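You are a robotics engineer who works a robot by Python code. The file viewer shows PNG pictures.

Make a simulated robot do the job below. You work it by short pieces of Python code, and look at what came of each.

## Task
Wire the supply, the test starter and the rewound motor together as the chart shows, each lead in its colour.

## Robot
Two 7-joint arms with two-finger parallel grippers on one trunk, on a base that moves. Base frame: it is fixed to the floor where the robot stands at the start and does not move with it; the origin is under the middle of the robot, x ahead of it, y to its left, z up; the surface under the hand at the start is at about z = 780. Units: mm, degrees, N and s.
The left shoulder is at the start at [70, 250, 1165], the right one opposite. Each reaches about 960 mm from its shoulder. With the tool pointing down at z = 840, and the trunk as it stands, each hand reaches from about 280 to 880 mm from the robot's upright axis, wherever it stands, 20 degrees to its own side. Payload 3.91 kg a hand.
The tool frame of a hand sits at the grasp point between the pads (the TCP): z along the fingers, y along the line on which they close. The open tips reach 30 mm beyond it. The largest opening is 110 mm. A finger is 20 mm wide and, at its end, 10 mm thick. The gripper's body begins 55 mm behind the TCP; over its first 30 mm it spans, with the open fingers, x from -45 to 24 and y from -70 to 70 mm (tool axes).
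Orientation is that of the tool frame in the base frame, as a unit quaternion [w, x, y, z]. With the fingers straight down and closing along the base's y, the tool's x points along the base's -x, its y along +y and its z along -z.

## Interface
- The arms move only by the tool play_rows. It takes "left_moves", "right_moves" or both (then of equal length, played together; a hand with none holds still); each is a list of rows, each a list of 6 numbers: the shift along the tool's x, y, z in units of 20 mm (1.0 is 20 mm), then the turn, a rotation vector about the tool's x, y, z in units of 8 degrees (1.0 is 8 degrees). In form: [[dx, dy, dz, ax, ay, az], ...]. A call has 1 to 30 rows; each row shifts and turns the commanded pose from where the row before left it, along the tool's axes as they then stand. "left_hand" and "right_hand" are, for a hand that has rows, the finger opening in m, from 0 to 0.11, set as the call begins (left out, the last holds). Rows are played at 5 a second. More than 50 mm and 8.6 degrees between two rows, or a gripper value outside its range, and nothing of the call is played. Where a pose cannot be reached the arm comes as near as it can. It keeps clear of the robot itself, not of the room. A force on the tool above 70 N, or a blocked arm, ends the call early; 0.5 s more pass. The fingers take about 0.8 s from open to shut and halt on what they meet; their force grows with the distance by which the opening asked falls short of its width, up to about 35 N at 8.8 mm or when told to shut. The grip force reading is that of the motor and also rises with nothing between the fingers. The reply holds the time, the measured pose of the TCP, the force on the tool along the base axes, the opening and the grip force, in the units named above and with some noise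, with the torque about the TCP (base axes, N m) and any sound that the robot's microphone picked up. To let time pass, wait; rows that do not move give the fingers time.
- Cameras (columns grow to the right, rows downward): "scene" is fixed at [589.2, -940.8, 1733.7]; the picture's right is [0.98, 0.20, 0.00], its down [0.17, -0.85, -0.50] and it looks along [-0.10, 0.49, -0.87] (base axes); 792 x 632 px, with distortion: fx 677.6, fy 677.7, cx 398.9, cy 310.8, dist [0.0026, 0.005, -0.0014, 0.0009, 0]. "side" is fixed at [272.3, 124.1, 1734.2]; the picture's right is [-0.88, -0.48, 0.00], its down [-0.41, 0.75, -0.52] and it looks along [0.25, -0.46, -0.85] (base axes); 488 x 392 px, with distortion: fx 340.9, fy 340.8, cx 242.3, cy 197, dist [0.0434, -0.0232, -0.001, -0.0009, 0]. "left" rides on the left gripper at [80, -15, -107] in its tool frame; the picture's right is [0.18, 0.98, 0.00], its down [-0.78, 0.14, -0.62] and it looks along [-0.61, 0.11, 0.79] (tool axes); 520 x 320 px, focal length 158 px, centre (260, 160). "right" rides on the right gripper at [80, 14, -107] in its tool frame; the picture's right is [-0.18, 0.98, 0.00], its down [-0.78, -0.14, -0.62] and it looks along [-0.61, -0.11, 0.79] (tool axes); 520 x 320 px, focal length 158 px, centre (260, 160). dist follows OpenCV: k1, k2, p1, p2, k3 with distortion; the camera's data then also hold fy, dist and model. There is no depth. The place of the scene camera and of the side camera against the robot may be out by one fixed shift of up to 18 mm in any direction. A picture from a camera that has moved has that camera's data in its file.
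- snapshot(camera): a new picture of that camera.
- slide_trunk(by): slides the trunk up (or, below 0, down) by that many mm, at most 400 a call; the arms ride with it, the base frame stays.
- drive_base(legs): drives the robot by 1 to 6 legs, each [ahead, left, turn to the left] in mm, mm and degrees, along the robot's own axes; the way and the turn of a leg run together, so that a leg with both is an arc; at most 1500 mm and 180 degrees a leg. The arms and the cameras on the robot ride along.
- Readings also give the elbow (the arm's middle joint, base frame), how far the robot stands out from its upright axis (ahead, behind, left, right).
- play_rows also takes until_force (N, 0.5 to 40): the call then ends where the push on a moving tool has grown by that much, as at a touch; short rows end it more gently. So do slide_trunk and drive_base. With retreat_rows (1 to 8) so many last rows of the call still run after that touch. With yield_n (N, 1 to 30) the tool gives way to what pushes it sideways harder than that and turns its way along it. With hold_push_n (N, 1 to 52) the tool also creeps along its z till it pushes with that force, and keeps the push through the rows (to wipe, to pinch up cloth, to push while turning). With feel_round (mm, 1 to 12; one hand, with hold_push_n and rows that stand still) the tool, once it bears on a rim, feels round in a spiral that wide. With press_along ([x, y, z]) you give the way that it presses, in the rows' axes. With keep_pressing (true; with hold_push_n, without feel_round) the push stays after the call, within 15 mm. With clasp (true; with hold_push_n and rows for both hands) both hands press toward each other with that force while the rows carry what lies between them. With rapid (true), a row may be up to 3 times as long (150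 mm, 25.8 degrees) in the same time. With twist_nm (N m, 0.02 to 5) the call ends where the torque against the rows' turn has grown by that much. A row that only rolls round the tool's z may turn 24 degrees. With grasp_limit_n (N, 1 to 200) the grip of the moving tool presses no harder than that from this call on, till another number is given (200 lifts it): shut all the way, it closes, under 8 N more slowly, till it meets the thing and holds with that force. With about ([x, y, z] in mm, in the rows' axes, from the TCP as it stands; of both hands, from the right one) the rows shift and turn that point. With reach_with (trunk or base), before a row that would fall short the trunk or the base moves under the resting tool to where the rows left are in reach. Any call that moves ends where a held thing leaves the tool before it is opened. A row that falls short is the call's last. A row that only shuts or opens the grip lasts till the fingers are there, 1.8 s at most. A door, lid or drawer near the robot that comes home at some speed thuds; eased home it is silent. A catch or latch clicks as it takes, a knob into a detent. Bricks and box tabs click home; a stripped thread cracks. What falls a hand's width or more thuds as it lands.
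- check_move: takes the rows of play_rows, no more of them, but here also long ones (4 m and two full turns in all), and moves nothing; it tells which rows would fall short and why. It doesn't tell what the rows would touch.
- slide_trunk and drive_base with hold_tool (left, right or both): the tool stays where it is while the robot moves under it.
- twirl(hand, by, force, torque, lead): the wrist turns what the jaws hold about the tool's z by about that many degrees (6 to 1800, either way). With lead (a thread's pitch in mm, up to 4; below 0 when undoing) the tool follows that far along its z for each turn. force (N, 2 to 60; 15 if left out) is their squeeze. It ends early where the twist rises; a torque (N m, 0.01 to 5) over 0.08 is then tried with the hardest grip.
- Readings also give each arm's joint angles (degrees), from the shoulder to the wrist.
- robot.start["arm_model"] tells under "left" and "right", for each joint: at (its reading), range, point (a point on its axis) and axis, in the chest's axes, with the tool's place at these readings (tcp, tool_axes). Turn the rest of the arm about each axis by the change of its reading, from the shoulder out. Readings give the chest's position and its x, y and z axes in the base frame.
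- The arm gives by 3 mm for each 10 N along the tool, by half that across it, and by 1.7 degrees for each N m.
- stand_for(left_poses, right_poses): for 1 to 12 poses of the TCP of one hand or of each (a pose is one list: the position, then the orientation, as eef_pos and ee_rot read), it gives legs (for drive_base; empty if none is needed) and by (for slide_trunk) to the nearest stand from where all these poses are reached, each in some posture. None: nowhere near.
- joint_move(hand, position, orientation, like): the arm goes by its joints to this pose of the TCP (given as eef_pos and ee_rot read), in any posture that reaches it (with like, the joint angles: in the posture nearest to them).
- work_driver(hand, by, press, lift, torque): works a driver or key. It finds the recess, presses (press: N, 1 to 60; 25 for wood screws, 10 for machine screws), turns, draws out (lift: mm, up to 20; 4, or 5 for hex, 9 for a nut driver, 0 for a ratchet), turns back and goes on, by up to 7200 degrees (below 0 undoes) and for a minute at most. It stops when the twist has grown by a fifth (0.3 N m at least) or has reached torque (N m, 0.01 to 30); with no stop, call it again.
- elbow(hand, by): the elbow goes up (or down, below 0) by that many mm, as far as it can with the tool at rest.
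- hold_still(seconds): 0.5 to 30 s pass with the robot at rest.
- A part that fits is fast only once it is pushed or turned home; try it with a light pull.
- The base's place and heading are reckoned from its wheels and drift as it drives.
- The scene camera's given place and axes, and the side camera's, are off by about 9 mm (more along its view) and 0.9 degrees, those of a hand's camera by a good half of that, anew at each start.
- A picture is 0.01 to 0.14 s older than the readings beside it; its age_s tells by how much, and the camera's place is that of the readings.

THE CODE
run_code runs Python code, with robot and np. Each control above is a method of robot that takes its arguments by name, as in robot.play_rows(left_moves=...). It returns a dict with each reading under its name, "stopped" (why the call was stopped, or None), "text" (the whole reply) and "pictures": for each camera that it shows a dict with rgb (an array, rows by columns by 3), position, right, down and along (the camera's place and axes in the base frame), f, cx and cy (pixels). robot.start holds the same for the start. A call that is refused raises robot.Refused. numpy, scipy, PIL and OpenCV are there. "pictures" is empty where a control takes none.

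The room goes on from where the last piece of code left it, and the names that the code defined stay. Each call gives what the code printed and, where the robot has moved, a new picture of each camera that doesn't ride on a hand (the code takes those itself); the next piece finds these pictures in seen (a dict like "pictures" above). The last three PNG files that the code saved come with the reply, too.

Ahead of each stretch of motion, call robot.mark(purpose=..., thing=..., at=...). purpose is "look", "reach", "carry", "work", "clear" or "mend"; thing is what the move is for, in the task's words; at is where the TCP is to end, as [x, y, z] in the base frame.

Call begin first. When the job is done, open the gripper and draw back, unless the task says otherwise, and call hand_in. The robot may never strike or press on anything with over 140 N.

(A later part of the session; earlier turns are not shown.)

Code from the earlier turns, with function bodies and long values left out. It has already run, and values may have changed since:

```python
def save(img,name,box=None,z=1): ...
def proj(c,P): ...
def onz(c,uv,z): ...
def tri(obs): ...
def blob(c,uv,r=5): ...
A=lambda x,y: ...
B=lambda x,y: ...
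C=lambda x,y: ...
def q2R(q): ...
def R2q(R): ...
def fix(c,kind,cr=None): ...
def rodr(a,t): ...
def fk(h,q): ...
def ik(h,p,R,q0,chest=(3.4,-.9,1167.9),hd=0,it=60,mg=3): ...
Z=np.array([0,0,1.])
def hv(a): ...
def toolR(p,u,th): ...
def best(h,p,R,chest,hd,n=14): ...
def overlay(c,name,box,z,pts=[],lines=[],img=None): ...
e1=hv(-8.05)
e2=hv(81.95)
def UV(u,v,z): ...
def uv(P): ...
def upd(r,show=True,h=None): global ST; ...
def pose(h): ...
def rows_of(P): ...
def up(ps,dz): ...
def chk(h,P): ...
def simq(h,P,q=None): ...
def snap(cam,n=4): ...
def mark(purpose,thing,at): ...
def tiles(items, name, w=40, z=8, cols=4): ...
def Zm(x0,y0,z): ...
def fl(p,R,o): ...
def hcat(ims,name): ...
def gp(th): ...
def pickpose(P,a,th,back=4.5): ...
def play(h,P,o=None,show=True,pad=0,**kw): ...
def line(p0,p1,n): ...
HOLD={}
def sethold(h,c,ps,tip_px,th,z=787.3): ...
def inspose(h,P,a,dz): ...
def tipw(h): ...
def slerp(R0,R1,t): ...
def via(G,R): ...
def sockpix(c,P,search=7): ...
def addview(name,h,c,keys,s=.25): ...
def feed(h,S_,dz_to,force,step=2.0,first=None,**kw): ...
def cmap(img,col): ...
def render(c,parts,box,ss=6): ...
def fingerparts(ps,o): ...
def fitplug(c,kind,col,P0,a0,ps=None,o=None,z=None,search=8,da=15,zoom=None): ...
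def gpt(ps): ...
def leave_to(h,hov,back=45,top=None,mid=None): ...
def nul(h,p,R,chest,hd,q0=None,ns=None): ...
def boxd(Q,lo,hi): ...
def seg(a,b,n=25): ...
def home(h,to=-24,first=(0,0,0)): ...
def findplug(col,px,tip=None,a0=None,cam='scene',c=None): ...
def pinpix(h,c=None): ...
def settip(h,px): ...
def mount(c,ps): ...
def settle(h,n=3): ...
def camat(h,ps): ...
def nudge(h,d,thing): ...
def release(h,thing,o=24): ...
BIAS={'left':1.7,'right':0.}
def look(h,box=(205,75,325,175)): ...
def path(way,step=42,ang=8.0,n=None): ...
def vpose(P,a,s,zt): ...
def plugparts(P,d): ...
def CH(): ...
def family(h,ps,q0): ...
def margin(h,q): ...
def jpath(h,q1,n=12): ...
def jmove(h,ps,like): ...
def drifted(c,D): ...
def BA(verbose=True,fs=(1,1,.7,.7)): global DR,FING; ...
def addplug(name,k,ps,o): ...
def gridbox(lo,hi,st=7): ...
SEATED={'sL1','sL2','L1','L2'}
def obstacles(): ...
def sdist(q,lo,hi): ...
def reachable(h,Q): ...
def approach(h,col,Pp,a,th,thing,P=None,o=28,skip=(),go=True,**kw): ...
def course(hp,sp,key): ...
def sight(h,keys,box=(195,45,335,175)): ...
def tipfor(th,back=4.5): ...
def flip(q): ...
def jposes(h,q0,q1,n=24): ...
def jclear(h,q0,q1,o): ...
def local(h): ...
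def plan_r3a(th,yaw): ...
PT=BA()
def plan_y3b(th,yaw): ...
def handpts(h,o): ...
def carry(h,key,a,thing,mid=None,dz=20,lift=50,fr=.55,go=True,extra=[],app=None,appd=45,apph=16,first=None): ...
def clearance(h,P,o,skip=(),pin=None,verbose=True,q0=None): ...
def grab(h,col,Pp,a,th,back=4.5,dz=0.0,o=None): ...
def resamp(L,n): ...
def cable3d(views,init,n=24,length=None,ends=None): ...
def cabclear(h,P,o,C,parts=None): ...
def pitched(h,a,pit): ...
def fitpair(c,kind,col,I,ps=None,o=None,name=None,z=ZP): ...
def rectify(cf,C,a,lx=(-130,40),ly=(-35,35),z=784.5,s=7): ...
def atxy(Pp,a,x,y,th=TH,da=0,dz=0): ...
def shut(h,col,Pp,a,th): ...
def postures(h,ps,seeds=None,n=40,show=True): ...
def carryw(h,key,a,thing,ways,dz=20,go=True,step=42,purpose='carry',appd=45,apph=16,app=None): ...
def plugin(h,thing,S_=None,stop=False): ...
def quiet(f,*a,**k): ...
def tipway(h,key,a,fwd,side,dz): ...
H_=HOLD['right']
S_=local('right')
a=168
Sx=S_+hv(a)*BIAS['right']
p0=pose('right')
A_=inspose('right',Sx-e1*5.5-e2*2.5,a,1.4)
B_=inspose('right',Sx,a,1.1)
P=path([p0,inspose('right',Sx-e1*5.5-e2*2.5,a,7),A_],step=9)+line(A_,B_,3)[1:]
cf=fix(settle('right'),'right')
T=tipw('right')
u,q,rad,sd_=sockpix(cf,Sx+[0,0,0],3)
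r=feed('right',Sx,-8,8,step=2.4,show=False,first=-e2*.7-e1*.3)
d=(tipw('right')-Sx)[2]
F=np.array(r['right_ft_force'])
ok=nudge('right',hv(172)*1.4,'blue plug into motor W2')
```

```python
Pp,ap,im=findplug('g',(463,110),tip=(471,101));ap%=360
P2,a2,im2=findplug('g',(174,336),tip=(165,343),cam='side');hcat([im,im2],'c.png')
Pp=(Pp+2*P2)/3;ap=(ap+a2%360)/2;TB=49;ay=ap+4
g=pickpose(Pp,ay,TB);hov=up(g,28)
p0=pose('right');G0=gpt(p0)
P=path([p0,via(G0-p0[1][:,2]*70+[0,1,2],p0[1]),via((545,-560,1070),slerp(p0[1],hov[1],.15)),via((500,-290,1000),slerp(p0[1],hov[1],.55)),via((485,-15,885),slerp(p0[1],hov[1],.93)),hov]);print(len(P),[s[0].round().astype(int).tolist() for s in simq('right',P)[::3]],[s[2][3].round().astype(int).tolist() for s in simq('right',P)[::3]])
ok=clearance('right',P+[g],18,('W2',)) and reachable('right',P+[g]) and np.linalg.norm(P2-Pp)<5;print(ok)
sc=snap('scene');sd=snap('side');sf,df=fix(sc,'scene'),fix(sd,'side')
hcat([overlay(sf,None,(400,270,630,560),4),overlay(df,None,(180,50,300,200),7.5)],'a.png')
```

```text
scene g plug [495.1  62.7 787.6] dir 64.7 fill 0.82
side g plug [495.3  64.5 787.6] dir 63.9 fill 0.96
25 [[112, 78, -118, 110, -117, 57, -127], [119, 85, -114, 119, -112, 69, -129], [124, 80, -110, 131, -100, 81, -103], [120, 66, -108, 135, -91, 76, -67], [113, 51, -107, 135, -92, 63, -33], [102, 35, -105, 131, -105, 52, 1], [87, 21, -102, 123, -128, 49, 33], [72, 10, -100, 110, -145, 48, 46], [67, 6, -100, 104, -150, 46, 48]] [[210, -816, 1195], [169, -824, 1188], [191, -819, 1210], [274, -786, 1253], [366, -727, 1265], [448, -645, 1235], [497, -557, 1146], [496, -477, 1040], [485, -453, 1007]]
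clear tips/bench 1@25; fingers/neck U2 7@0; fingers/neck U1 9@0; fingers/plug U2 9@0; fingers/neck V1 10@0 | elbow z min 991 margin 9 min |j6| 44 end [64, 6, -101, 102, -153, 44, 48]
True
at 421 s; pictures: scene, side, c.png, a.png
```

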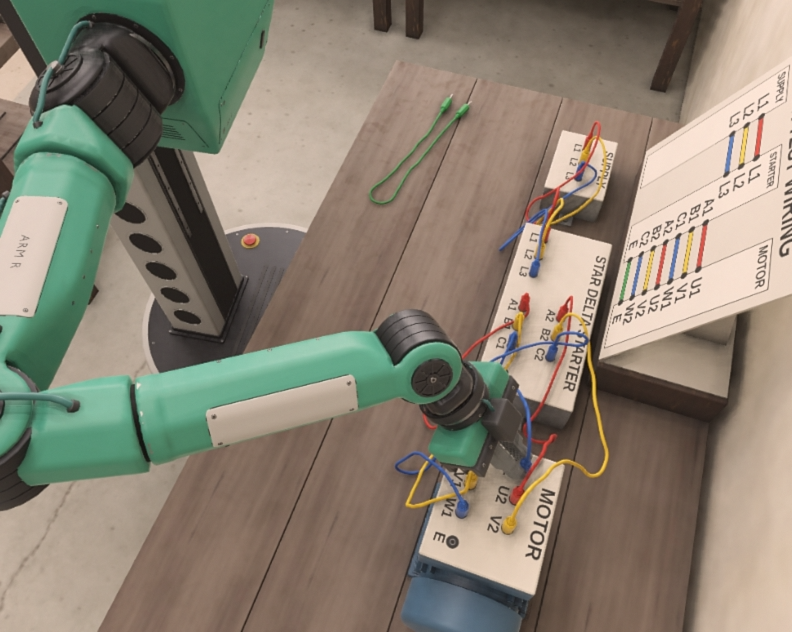

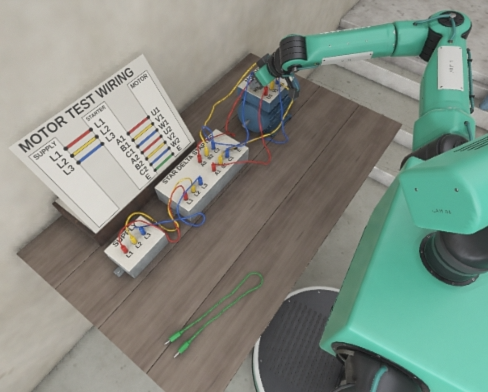

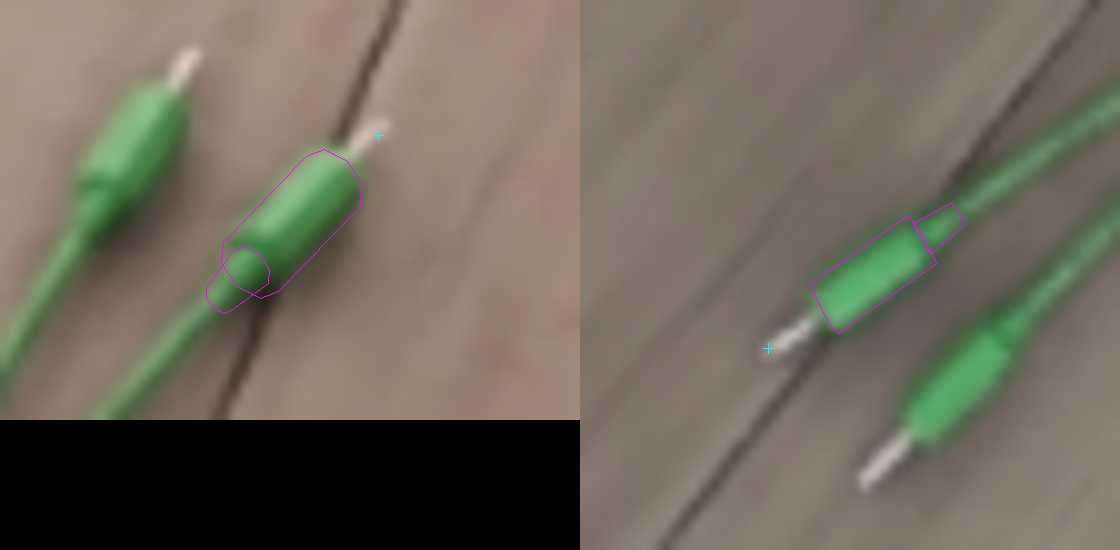

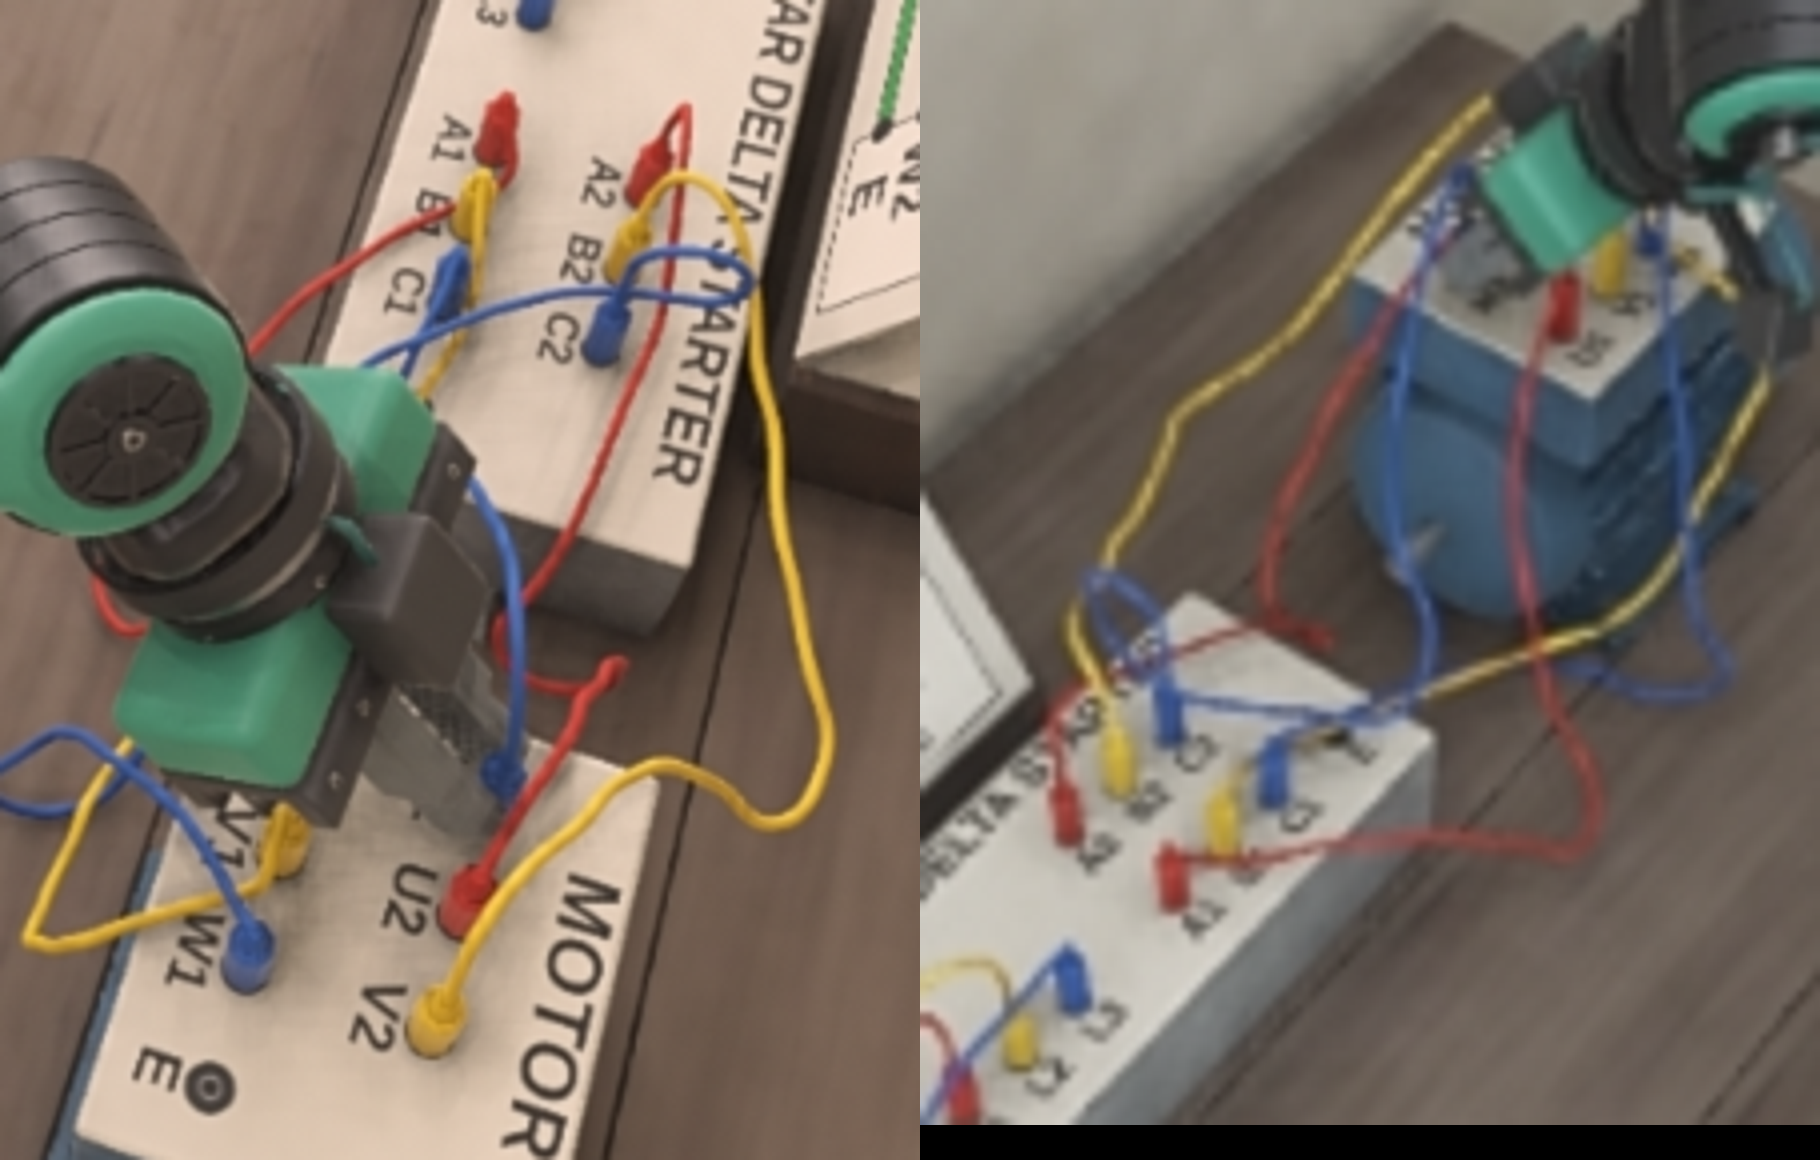

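```python
if ok:
    release('right','blue plug in motor W2',18);P[0]=pose('right')
    mark('reach','plug of the green lead',g[0]);r=play('right',P)
    c=settle('right');Ph,ah,im=fitplug(c,'right','g',Pp,ap,pose('right'),18,search=3,da=4);im.save('a.png');save(c,'b.png',z=2);print(Ph-Pp,ah-ap)
    sc=snap('scene');sd=snap('side');sf,df=fix(sc,'scene'),fix(sd,'side')
    hcat([overlay(sf,None,(410,300,590,520),5),overlay(df,None,(190,80,290,190),9)],'c.png')
```

```text
open 18.7 [-0.1, -0.2, -0.2] None
right t 427.0 p [484.0, 42.3, 838.7] F [-0.3, 1.0, 0.6] open 18.7 grip 0.1 q [66, 7, -99, 105, -150, 47, 48]
right g plug [496.9  66.  787.6] dir 66.0 fill 0.97
[1.6 2.1 0. ] 1.7207981422291283
at 427 s; pictures: scene, side, a.png, b.png, c.png
```

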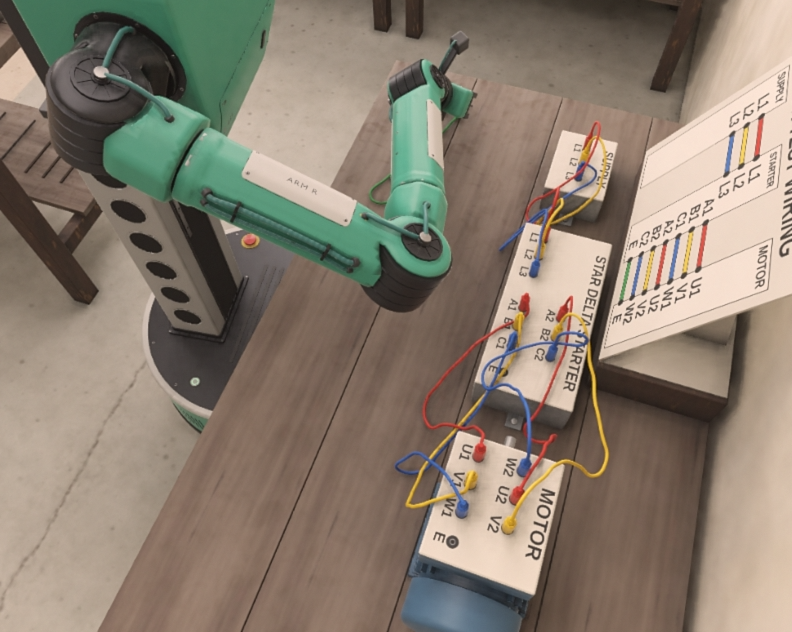

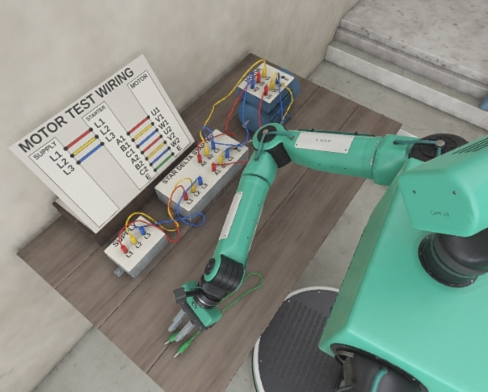

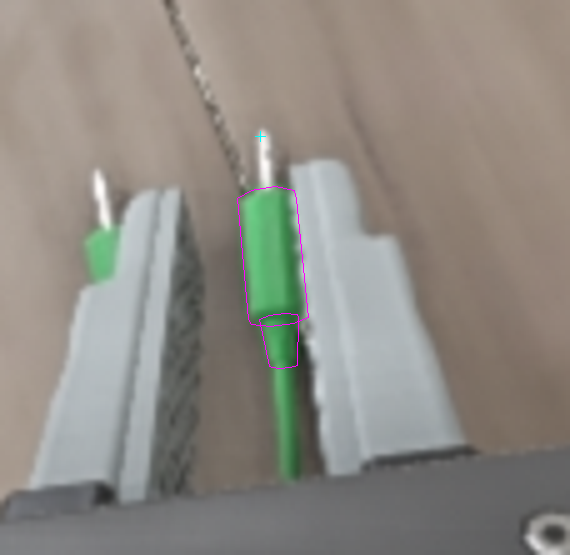

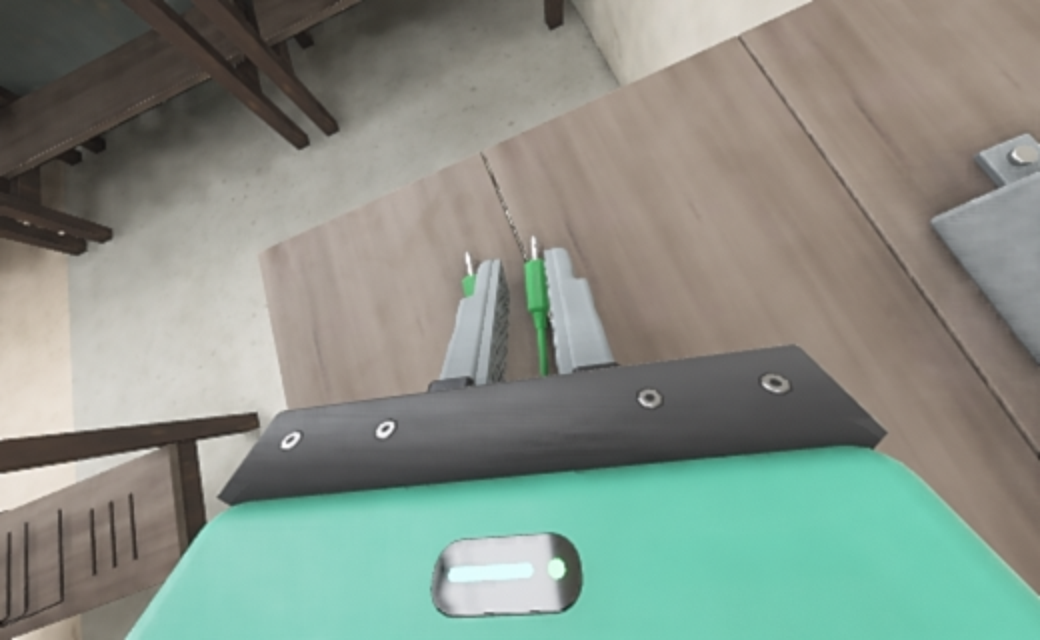

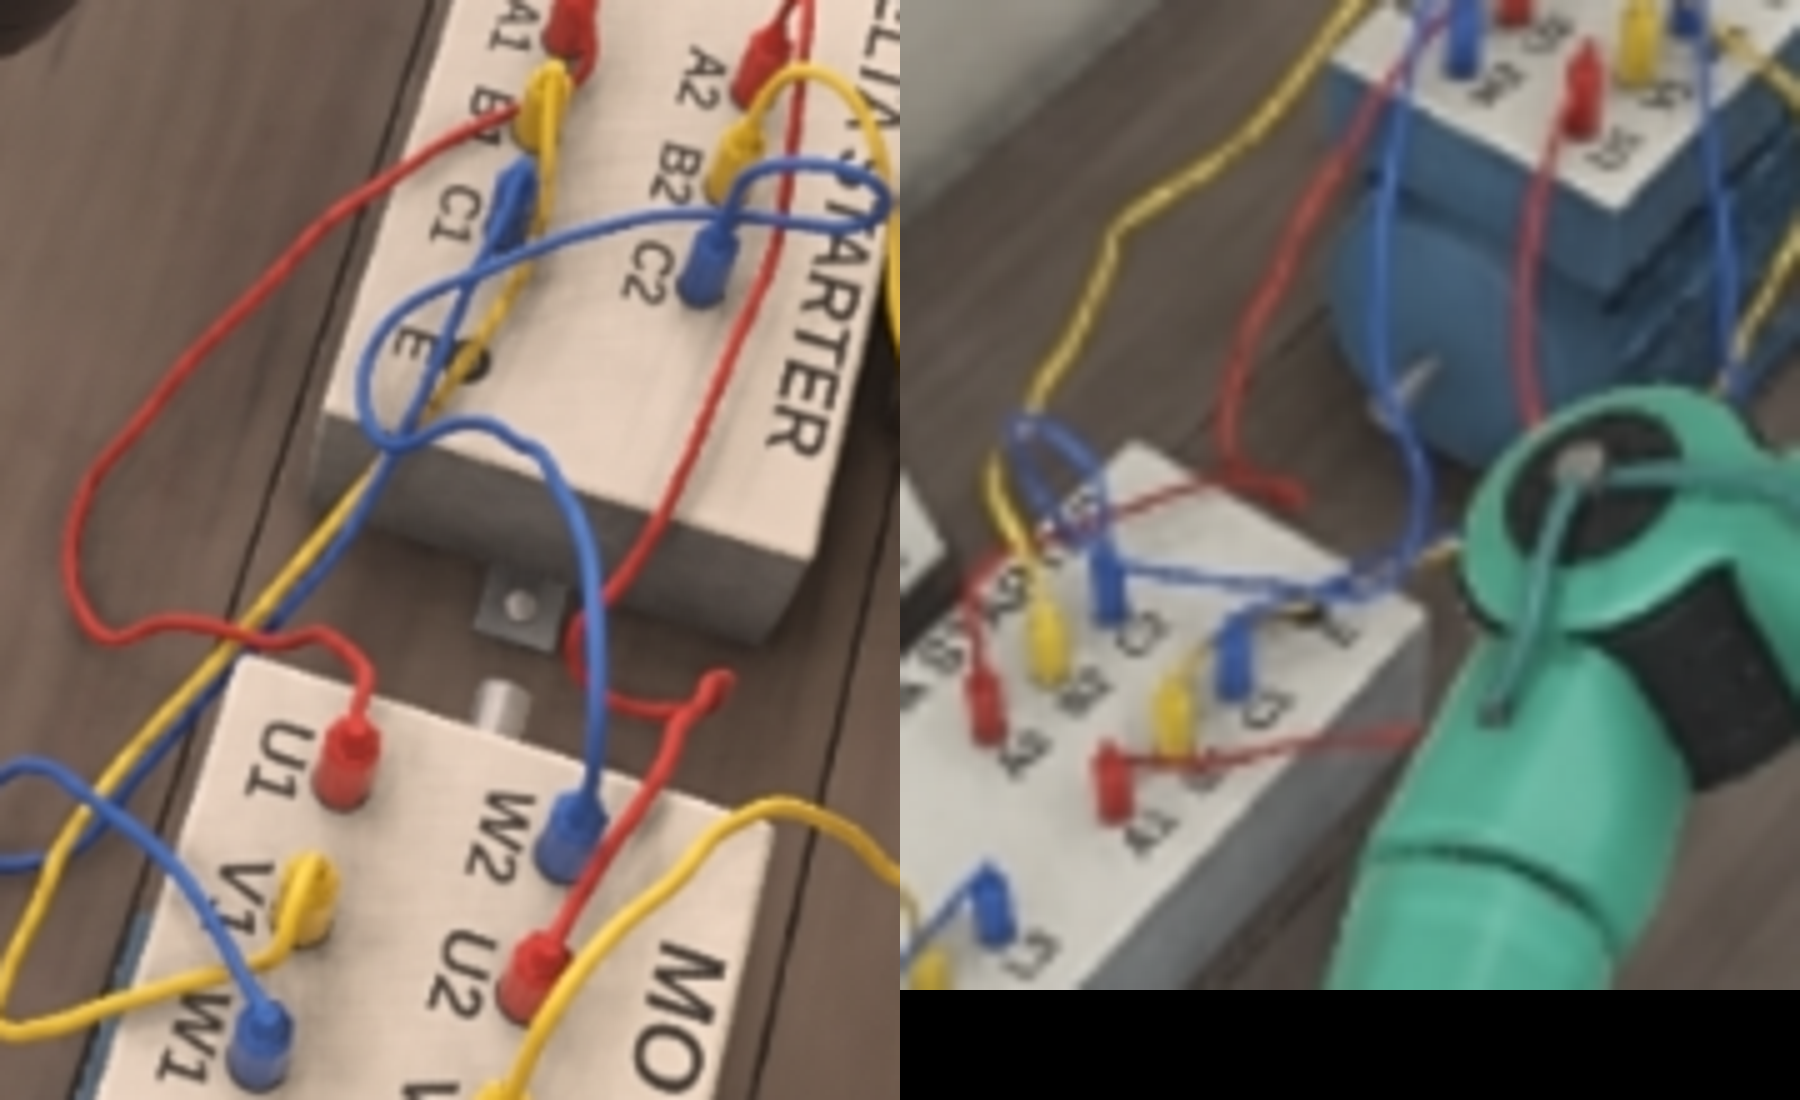

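```python
print(grab('right','g',Ph+hv(ah)*.2,ah+2,TB,back=5.5,dz=-0.2,o=25))
sc=snap('scene');sd=snap('side');sf,df=fix(sc,'scene'),fix(sd,'side')
hcat([overlay(sf,None,(465,325,545,425),11,pts=[PT['E']]),overlay(df,None,(212,125,262,175),17,pts=[PT['E']])],'a.png')
H_=HOLD['right']
```

```text
F [0.4, 0.7, -0.5]
open 11.2 F [0.37, 0.16, 0.29] aim err [-0.1  1.6  0. ] z [ 0.5 -0.5  0. ]
right g plug [495.8  66.9 787.6] dir 67.5 fill 0.98
tip in tool [17.3 -0.3 52.6] dir off -0.49817383715617325
True
at 429 s; pictures: scene, side, c.png, a.png
```

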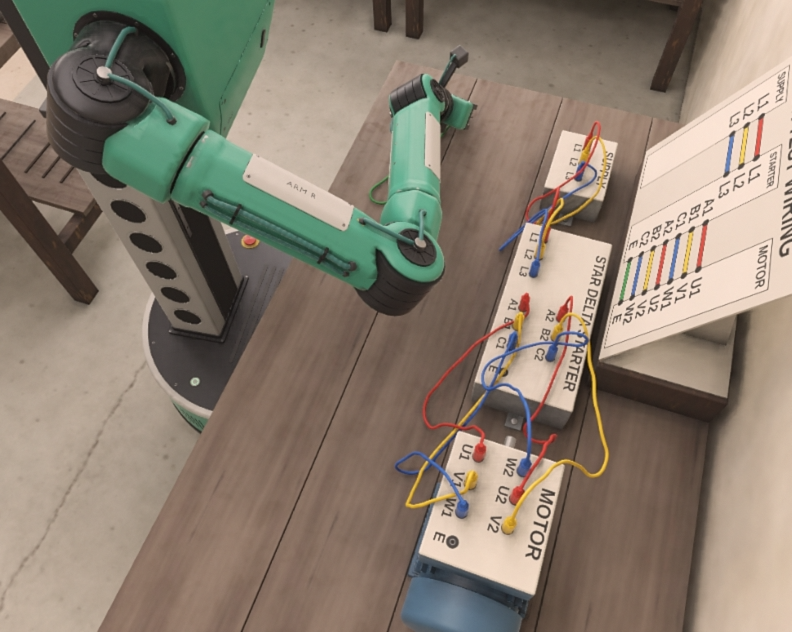

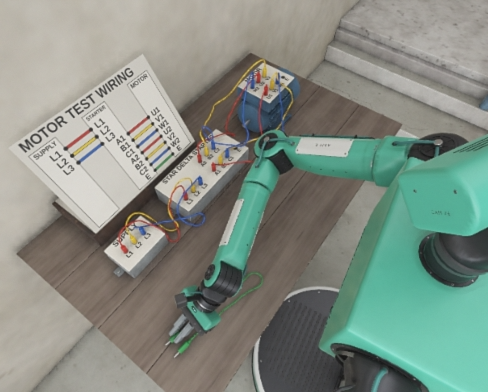

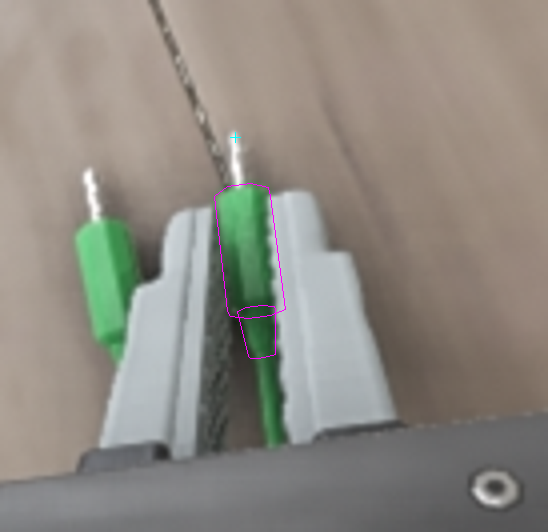

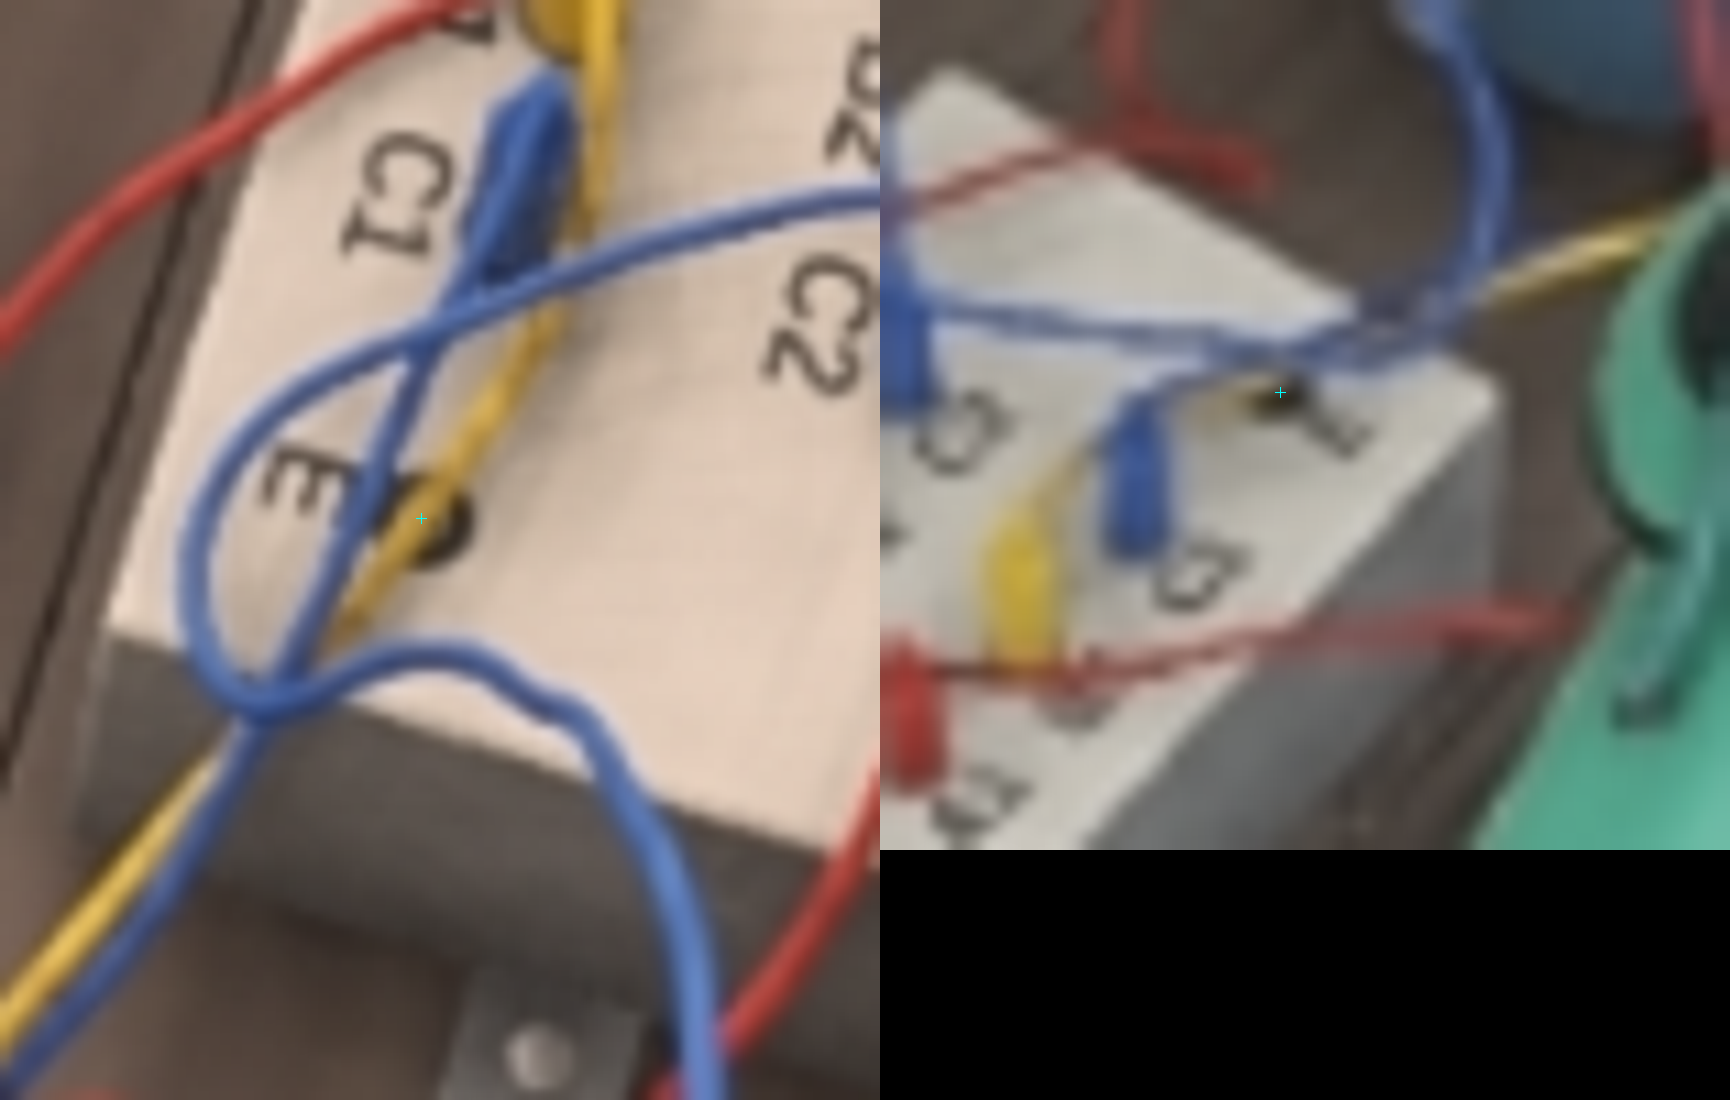

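```python
cs=lambda L:np.array(L)/11+[465,325]-.5
cd=lambda L:(np.array(L)-[880,0])/17+[212,125]-.5
E=PT['E'];rel=lambda C:np.c_[(C-E)@e1,(C-E)@e2,C[:,2]-E[2]].round().astype(int).tolist()
Yc=cable3d([(sf,cs([(600,20),(597,150),(575,260),(540,345),(480,440),(420,520),(350,610),(210,780),(110,910),(10,1020)])),(df,cd([(1040,505),(1090,445),(1200,415),(1250,395),(1490,292),(1570,255),(1650,228)]))],
  [PT['B1']+Z*42,PT['C1']+[10,0,25],E+[0,0,10],E+[-15,-30,4],E+[-45,-85,-5],E+[-70,-110,-5]],n=18);print(rel(Yc))
B1c=cable3d([(sf,cs([(545,90),(500,170),(450,290),(400,420),(350,540),(290,660),(240,760),(150,915),(30,1070)])),(df,cd([(1140,405),(1190,378),(1280,355),(1370,320),(1440,295)]))],
  [PT['C1']+Z*42,E+[-6,0,20],E+[-15,-35,8],E+[-50,-95,-15]],n=16);print(rel(B1c))
B2c=cable3d([(sf,cs([(875,195),(750,215),(600,265),(450,320),(330,375),(240,445),(195,540),(200,640),(260,705),(330,690),(420,655),(500,675),(570,715),(640,810),(690,940),(705,1090)])),(df,cd([(930,305),(1080,325),(1250,350),(1360,358),(1440,325),(1485,250),(1490,150),(1450,50),(1420,10)]))],
  [PT['C2']+[3,8,35],E+[30,35,45],E+[-15,5,45],E+[-22,-25,45],E+[0,-50,70],E+[25,-80,110],E+[35,-130,150]],n=22);print(rel(B2c))
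```

```text
cost 0.4 length 222
[[0, 78, 42], [2, 67, 35], [5, 56, 29], [8, 46, 22], [9, 35, 15], [8, 24, 9], [4, 12, 5], [0, 0, 2], [-4, -13, 1], [-9, -25, 0], [-13, -37, -1], [-18, -49, -2], [-22, -62, -3], [-27, -74, -5], [-33, -86, -6], [-39, -97, -6], [-46, -108, -5], [-54, -119, -5]]
cost 0.4 length 162
[[0, 44, 42], [-2, 35, 37], [-4, 25, 33], [-5, 16, 27], [-6, 6, 22], [-7, -3, 17], [-8, -13, 13], [-10, -23, 9], [-11, -33, 5], [-13, -43, 1], [-16, -53, -2], [-18, -63, -5], [-22, -73, -8], [-26, -83, -11], [-31, -92, -13], [-36, -101, -15]]
cost 4.1 length 314
[[59, 52, 35], [46, 46, 36], [33, 39, 36], [21, 31, 34], [9, 23, 32], [-3, 15, 29], [-14, 5, 25], [-22, -6, 23], [-26, -19, 23], [-24, -33, 26], [-17, -45, 32], [-9, -51, 42], [-1, -50, 55], [7, -51, 68], [15, -57, 80], [23, -64, 92], [30, -74, 102], [36, -86, 111], [41, -98, 119], [44, -111, 127], [47, -122, 136], [53, -124, 150]]
at 429 s; pictures: none, as the robot has not moved
```

```python
def carryto(h,Pt,a,dz,thing,ways,at,step=42):
    p0=pose(h);e=inspose(h,Pt,a,dz)
    P=path([p0]+[via(G,slerp(p0[1],e[1],f)) for G,f in ways]+[e],step=step)
    ok=clearance(h,P,12,pin=1) and reachable(h,P);print(len(P)-1,'rows')
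    if not ok: return False
    mark('carry',thing,at);r=play(h,P);return not r['stopped']
a=176;G0=gpt(pose('right'));HOLD['right'].update(key='E',a=a)
W=[(G0+[-2,-6,48],.03),((490,-90,965),.3),((520,-350,1000),.72),(gpt(inspose('right',E-e1*66+e2*10,a,48)),.98)]
if carryto('right',E-e1*38+e2*6.5,a,7,'green lead to starter E',W,inspose('right',E,a,-15.5)[0]):
    sight('right',[]);
    sc=snap('scene');sf=fix(sc,'scene');overlay(sf,'c.png',(420,300,560,440),7,pts=[E,tipw('right')])
```

```text
clear plug/bench 6@0; plug/starter 8@22; fingers/bench 14@0; tips/bench 14@1; body/bench 25@0 | elbow z min 985 margin 3 min |j6| 44 end [112, 62, -138, 130, -149, 56, -84]
22 rows
right t 434.5 p [578.2, -495.3, 907.1] F [0.1, 0.3, 0.3] open 11.2 grip 35.0 q [100, 67, -123, 131, -147, 62, -92]
pin px [259.3 110.1] tip in tool [17.3 -0.4 52.6] cost 43.7
pin fit taken
tip-socket [-38.6  10.3   6.3] drift [-0.3  0.8  0.1]
at 435 s; pictures: scene, side, a.png, b.png, c.png
```

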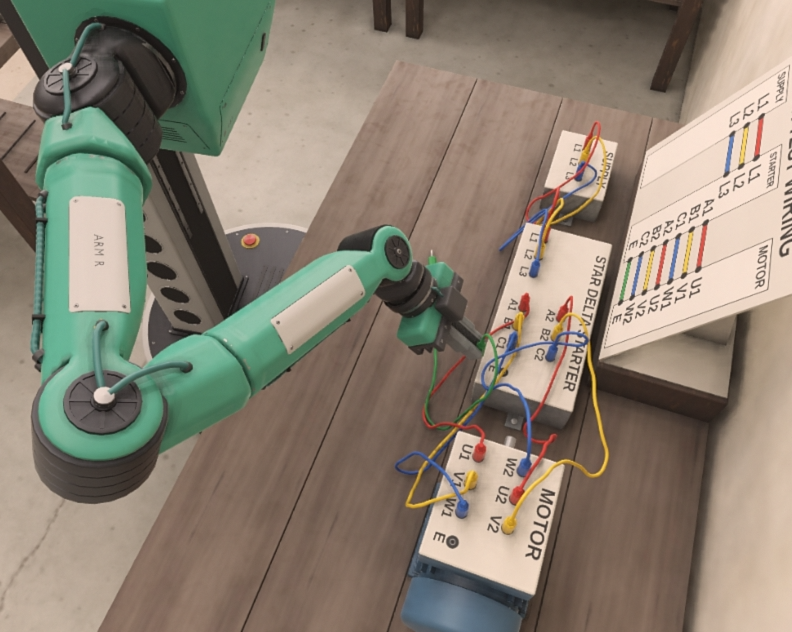

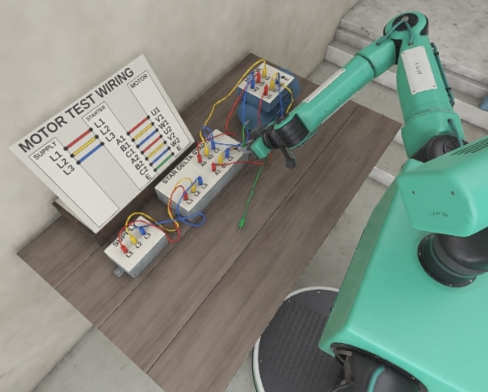

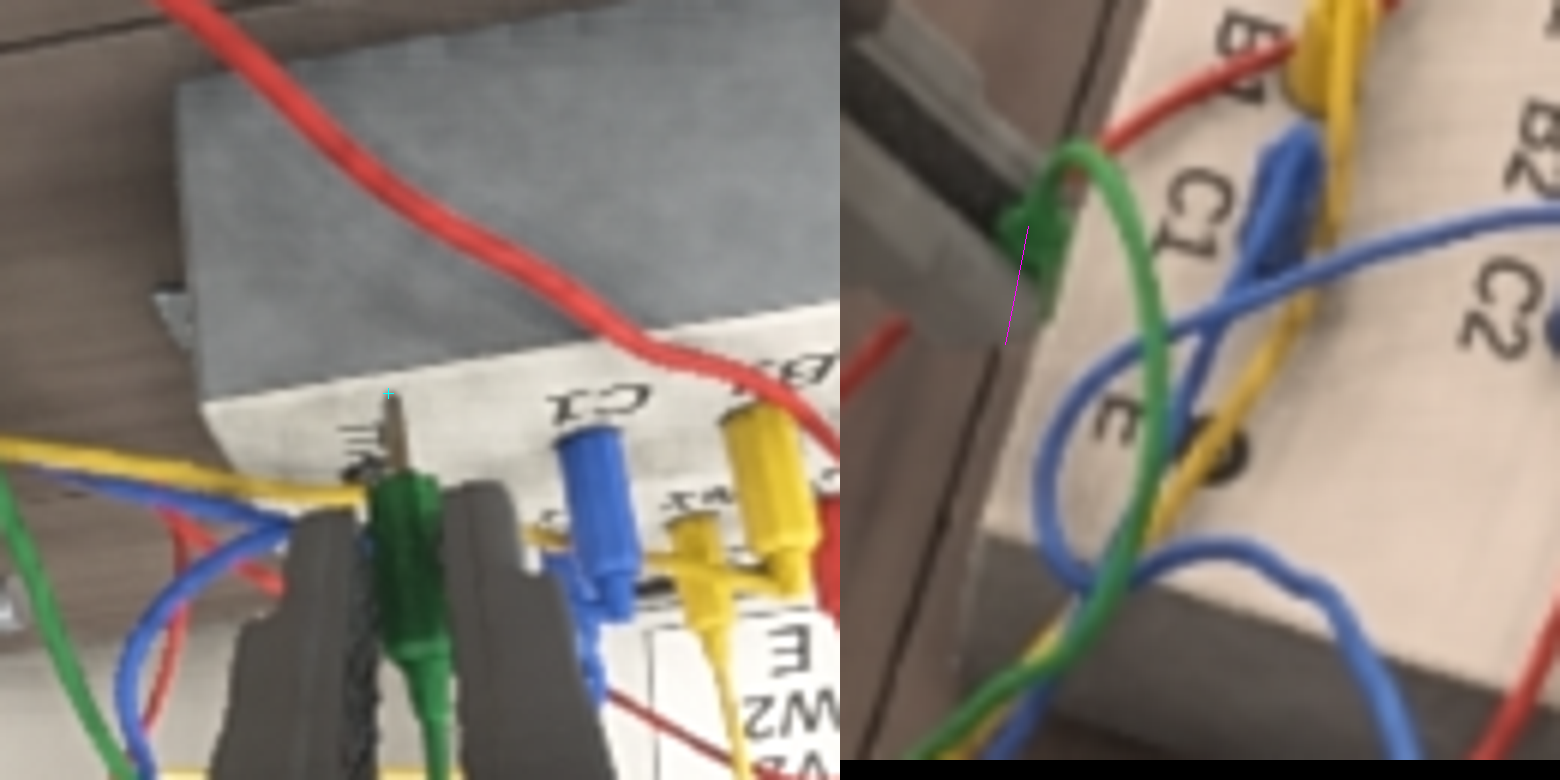

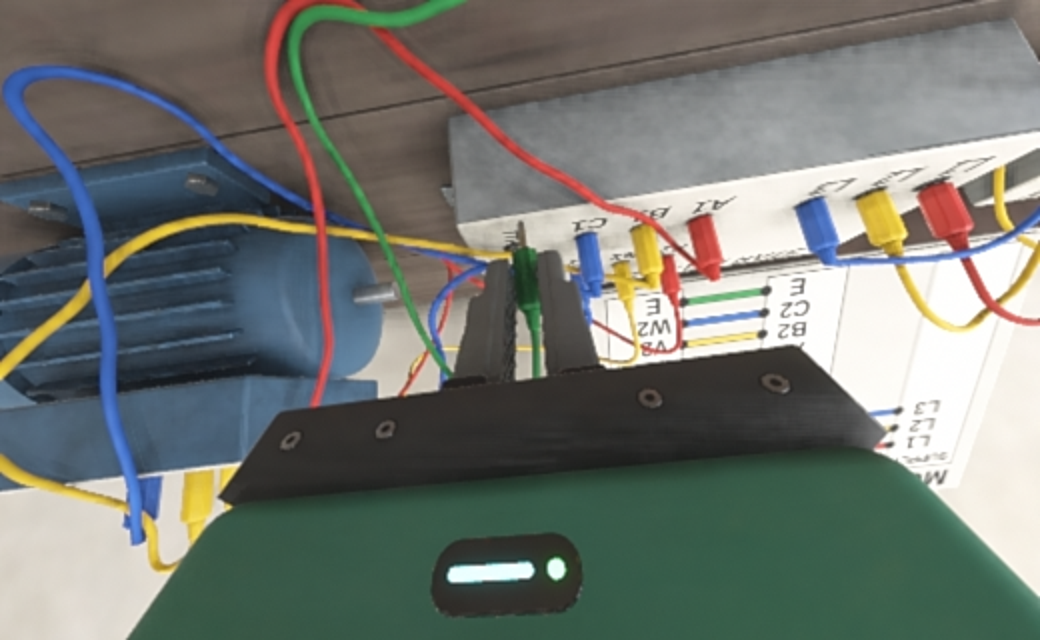

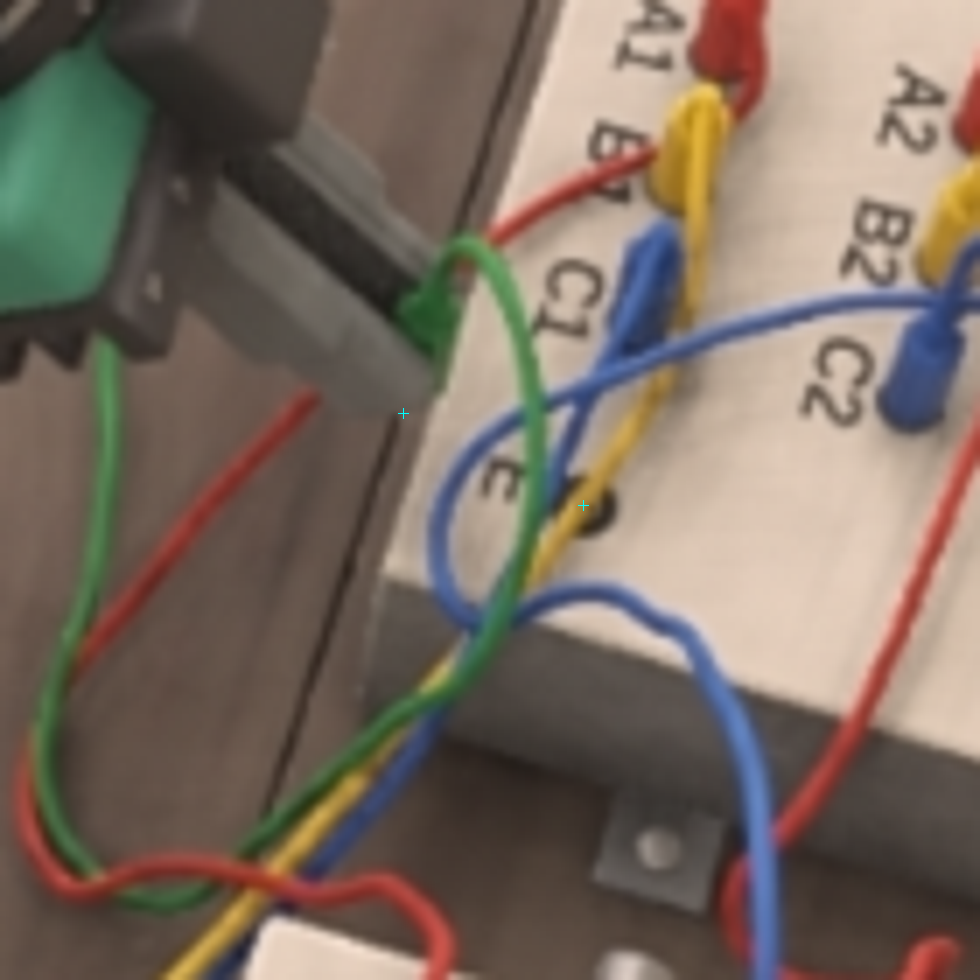

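```python
p0=pose('right');at=lambda f,l,z:inspose('right',E+e1*f+e2*l,a,z)
P=path([p0,at(-29,6.3,.9),at(-12,6.5,.5),at(25,6.5,.5)],step=11)
clearance('right',P[:2]+[up(p,1.5) for p in P[2:]],12)
mark('work','cables lying over starter E',P[-1][0]);r=play('right',P)
c=settle('right');sc=snap('scene');sf=fix(sc,'scene');cf=fix(c,'right');print((tipw('right')-E)@e1,(tipw('right')-E)@e2,tipw('right')[2]-E[2])
hcat([overlay(cf,None,(195,45,335,175),6,pts=[E,tipw('right')]),overlay(sf,None,(460,310,570,420),7,pts=[E,tipw('right')])],'a.png')
```

```text
clear fingers/neck C1 10@7; fingers/plug C1 13@7; tips/plug C1 14@5; tips/neck C1 17@4; tips/starter 24@4 | elbow z min 1182 margin 13 min |j6| 55 end [100, 62, -122, 120, -142, 55, -96]
right t 436.6 p [640.9, -502.8, 900.9] F [-0.8, 0.3, 0.4] open 11.2 grip 35.3 q [98, 63, -120, 121, -144, 55, -95]
24.820230840191503 7.158372839301082 0.4548036933987305
at 437 s; pictures: scene, side, a.png
```

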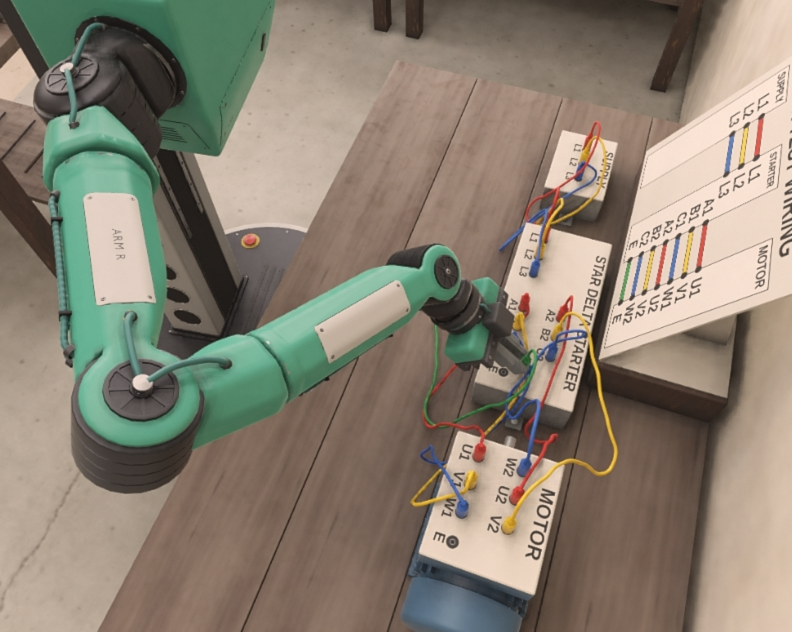

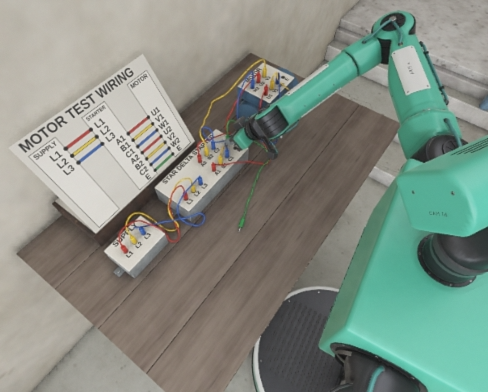

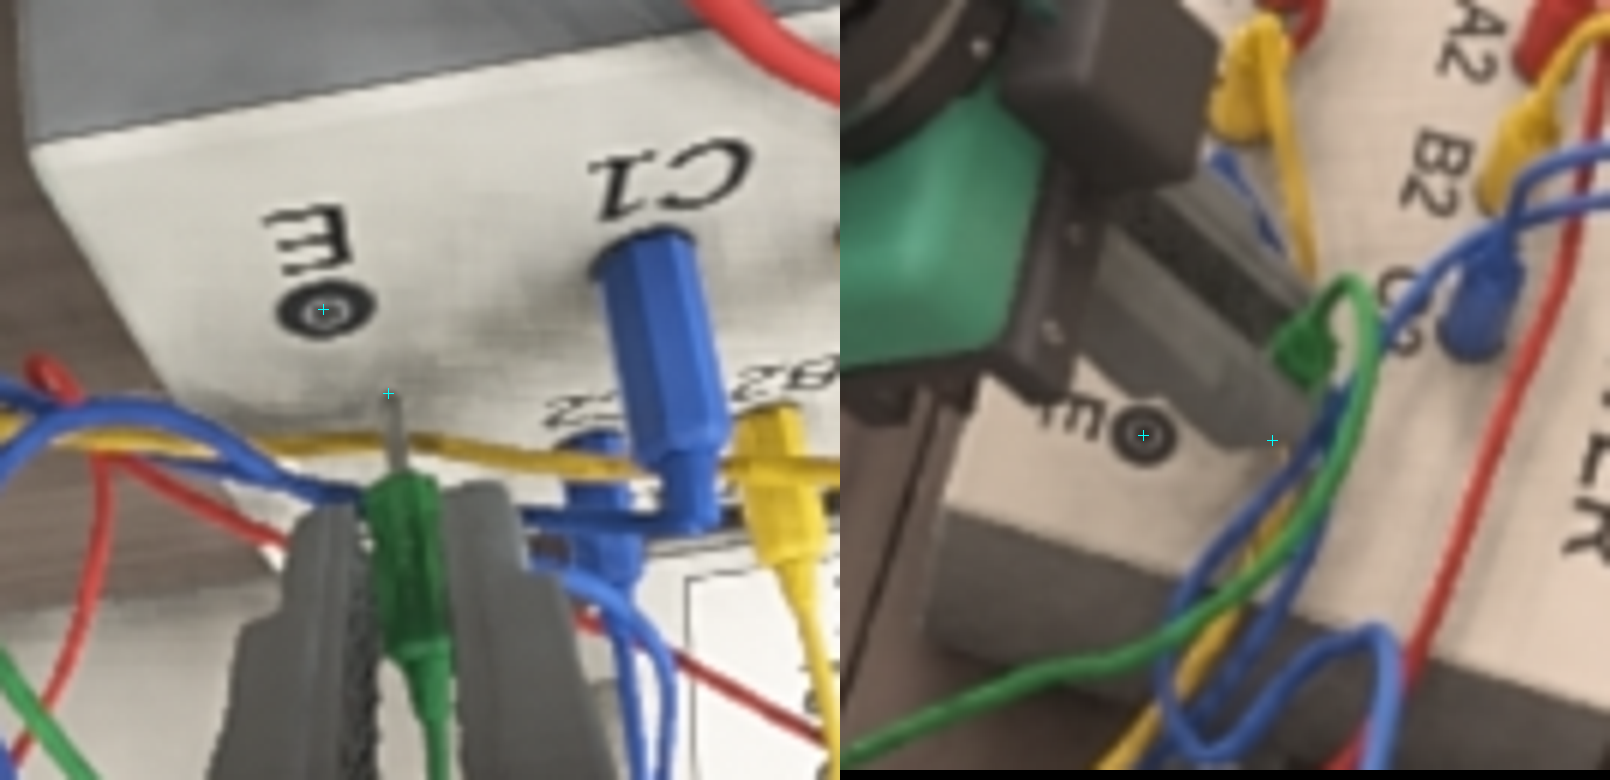

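```python
H_=HOLD['right'];u,q,rad,sd_=sockpix(cf,E,4);print(u-proj(cf,E)[0],q,rad,sd_);H_['hov']=c;H_['M']={'E':u}
Sx=local('right')+hv(a)*BIAS['right'];H_['S']=Sx
p0=pose('right');P=path([p0,inspose('right',Sx+e1*10+e2*3,a,2.2),inspose('right',Sx,a,2.4)],step=12)
mark('work','green plug into starter E',inspose('right',Sx,a,-15.5)[0]);r=play('right',P)
c=settle('right');sc=snap('scene');sf=fix(sc,'scene');cf=fix(c,'right');print(tipw('right')-Sx)
u,q,rad,sd_=sockpix(cf,Sx,3);print(u-proj(cf,Sx)[0],q,sd_)
hcat([overlay(cf,None,(205,75,325,175),7,pts=[Sx,tipw('right')]),overlay(sf,None,(460,310,570,420),7,pts=[E,tipw('right')])],'a.png')
```

```text
[0.4 0.1] 116.92610045361782 6.865203914688699 0.1154318276178045
socket offset [0.2 0.3 0.1] res 0.01
right t 438.1 p [617.1, -506.4, 902.0] F [-0.7, 1.1, -0.3] open 11.2 grip 35.1 q [98, 65, -121, 124, -146, 57, -95]
[-0.1 -0.4  2.5]
[-0.4  0.2] 75.83948096619554 0.14034592043498786
at 438 s; pictures: scene, side, a.png
```

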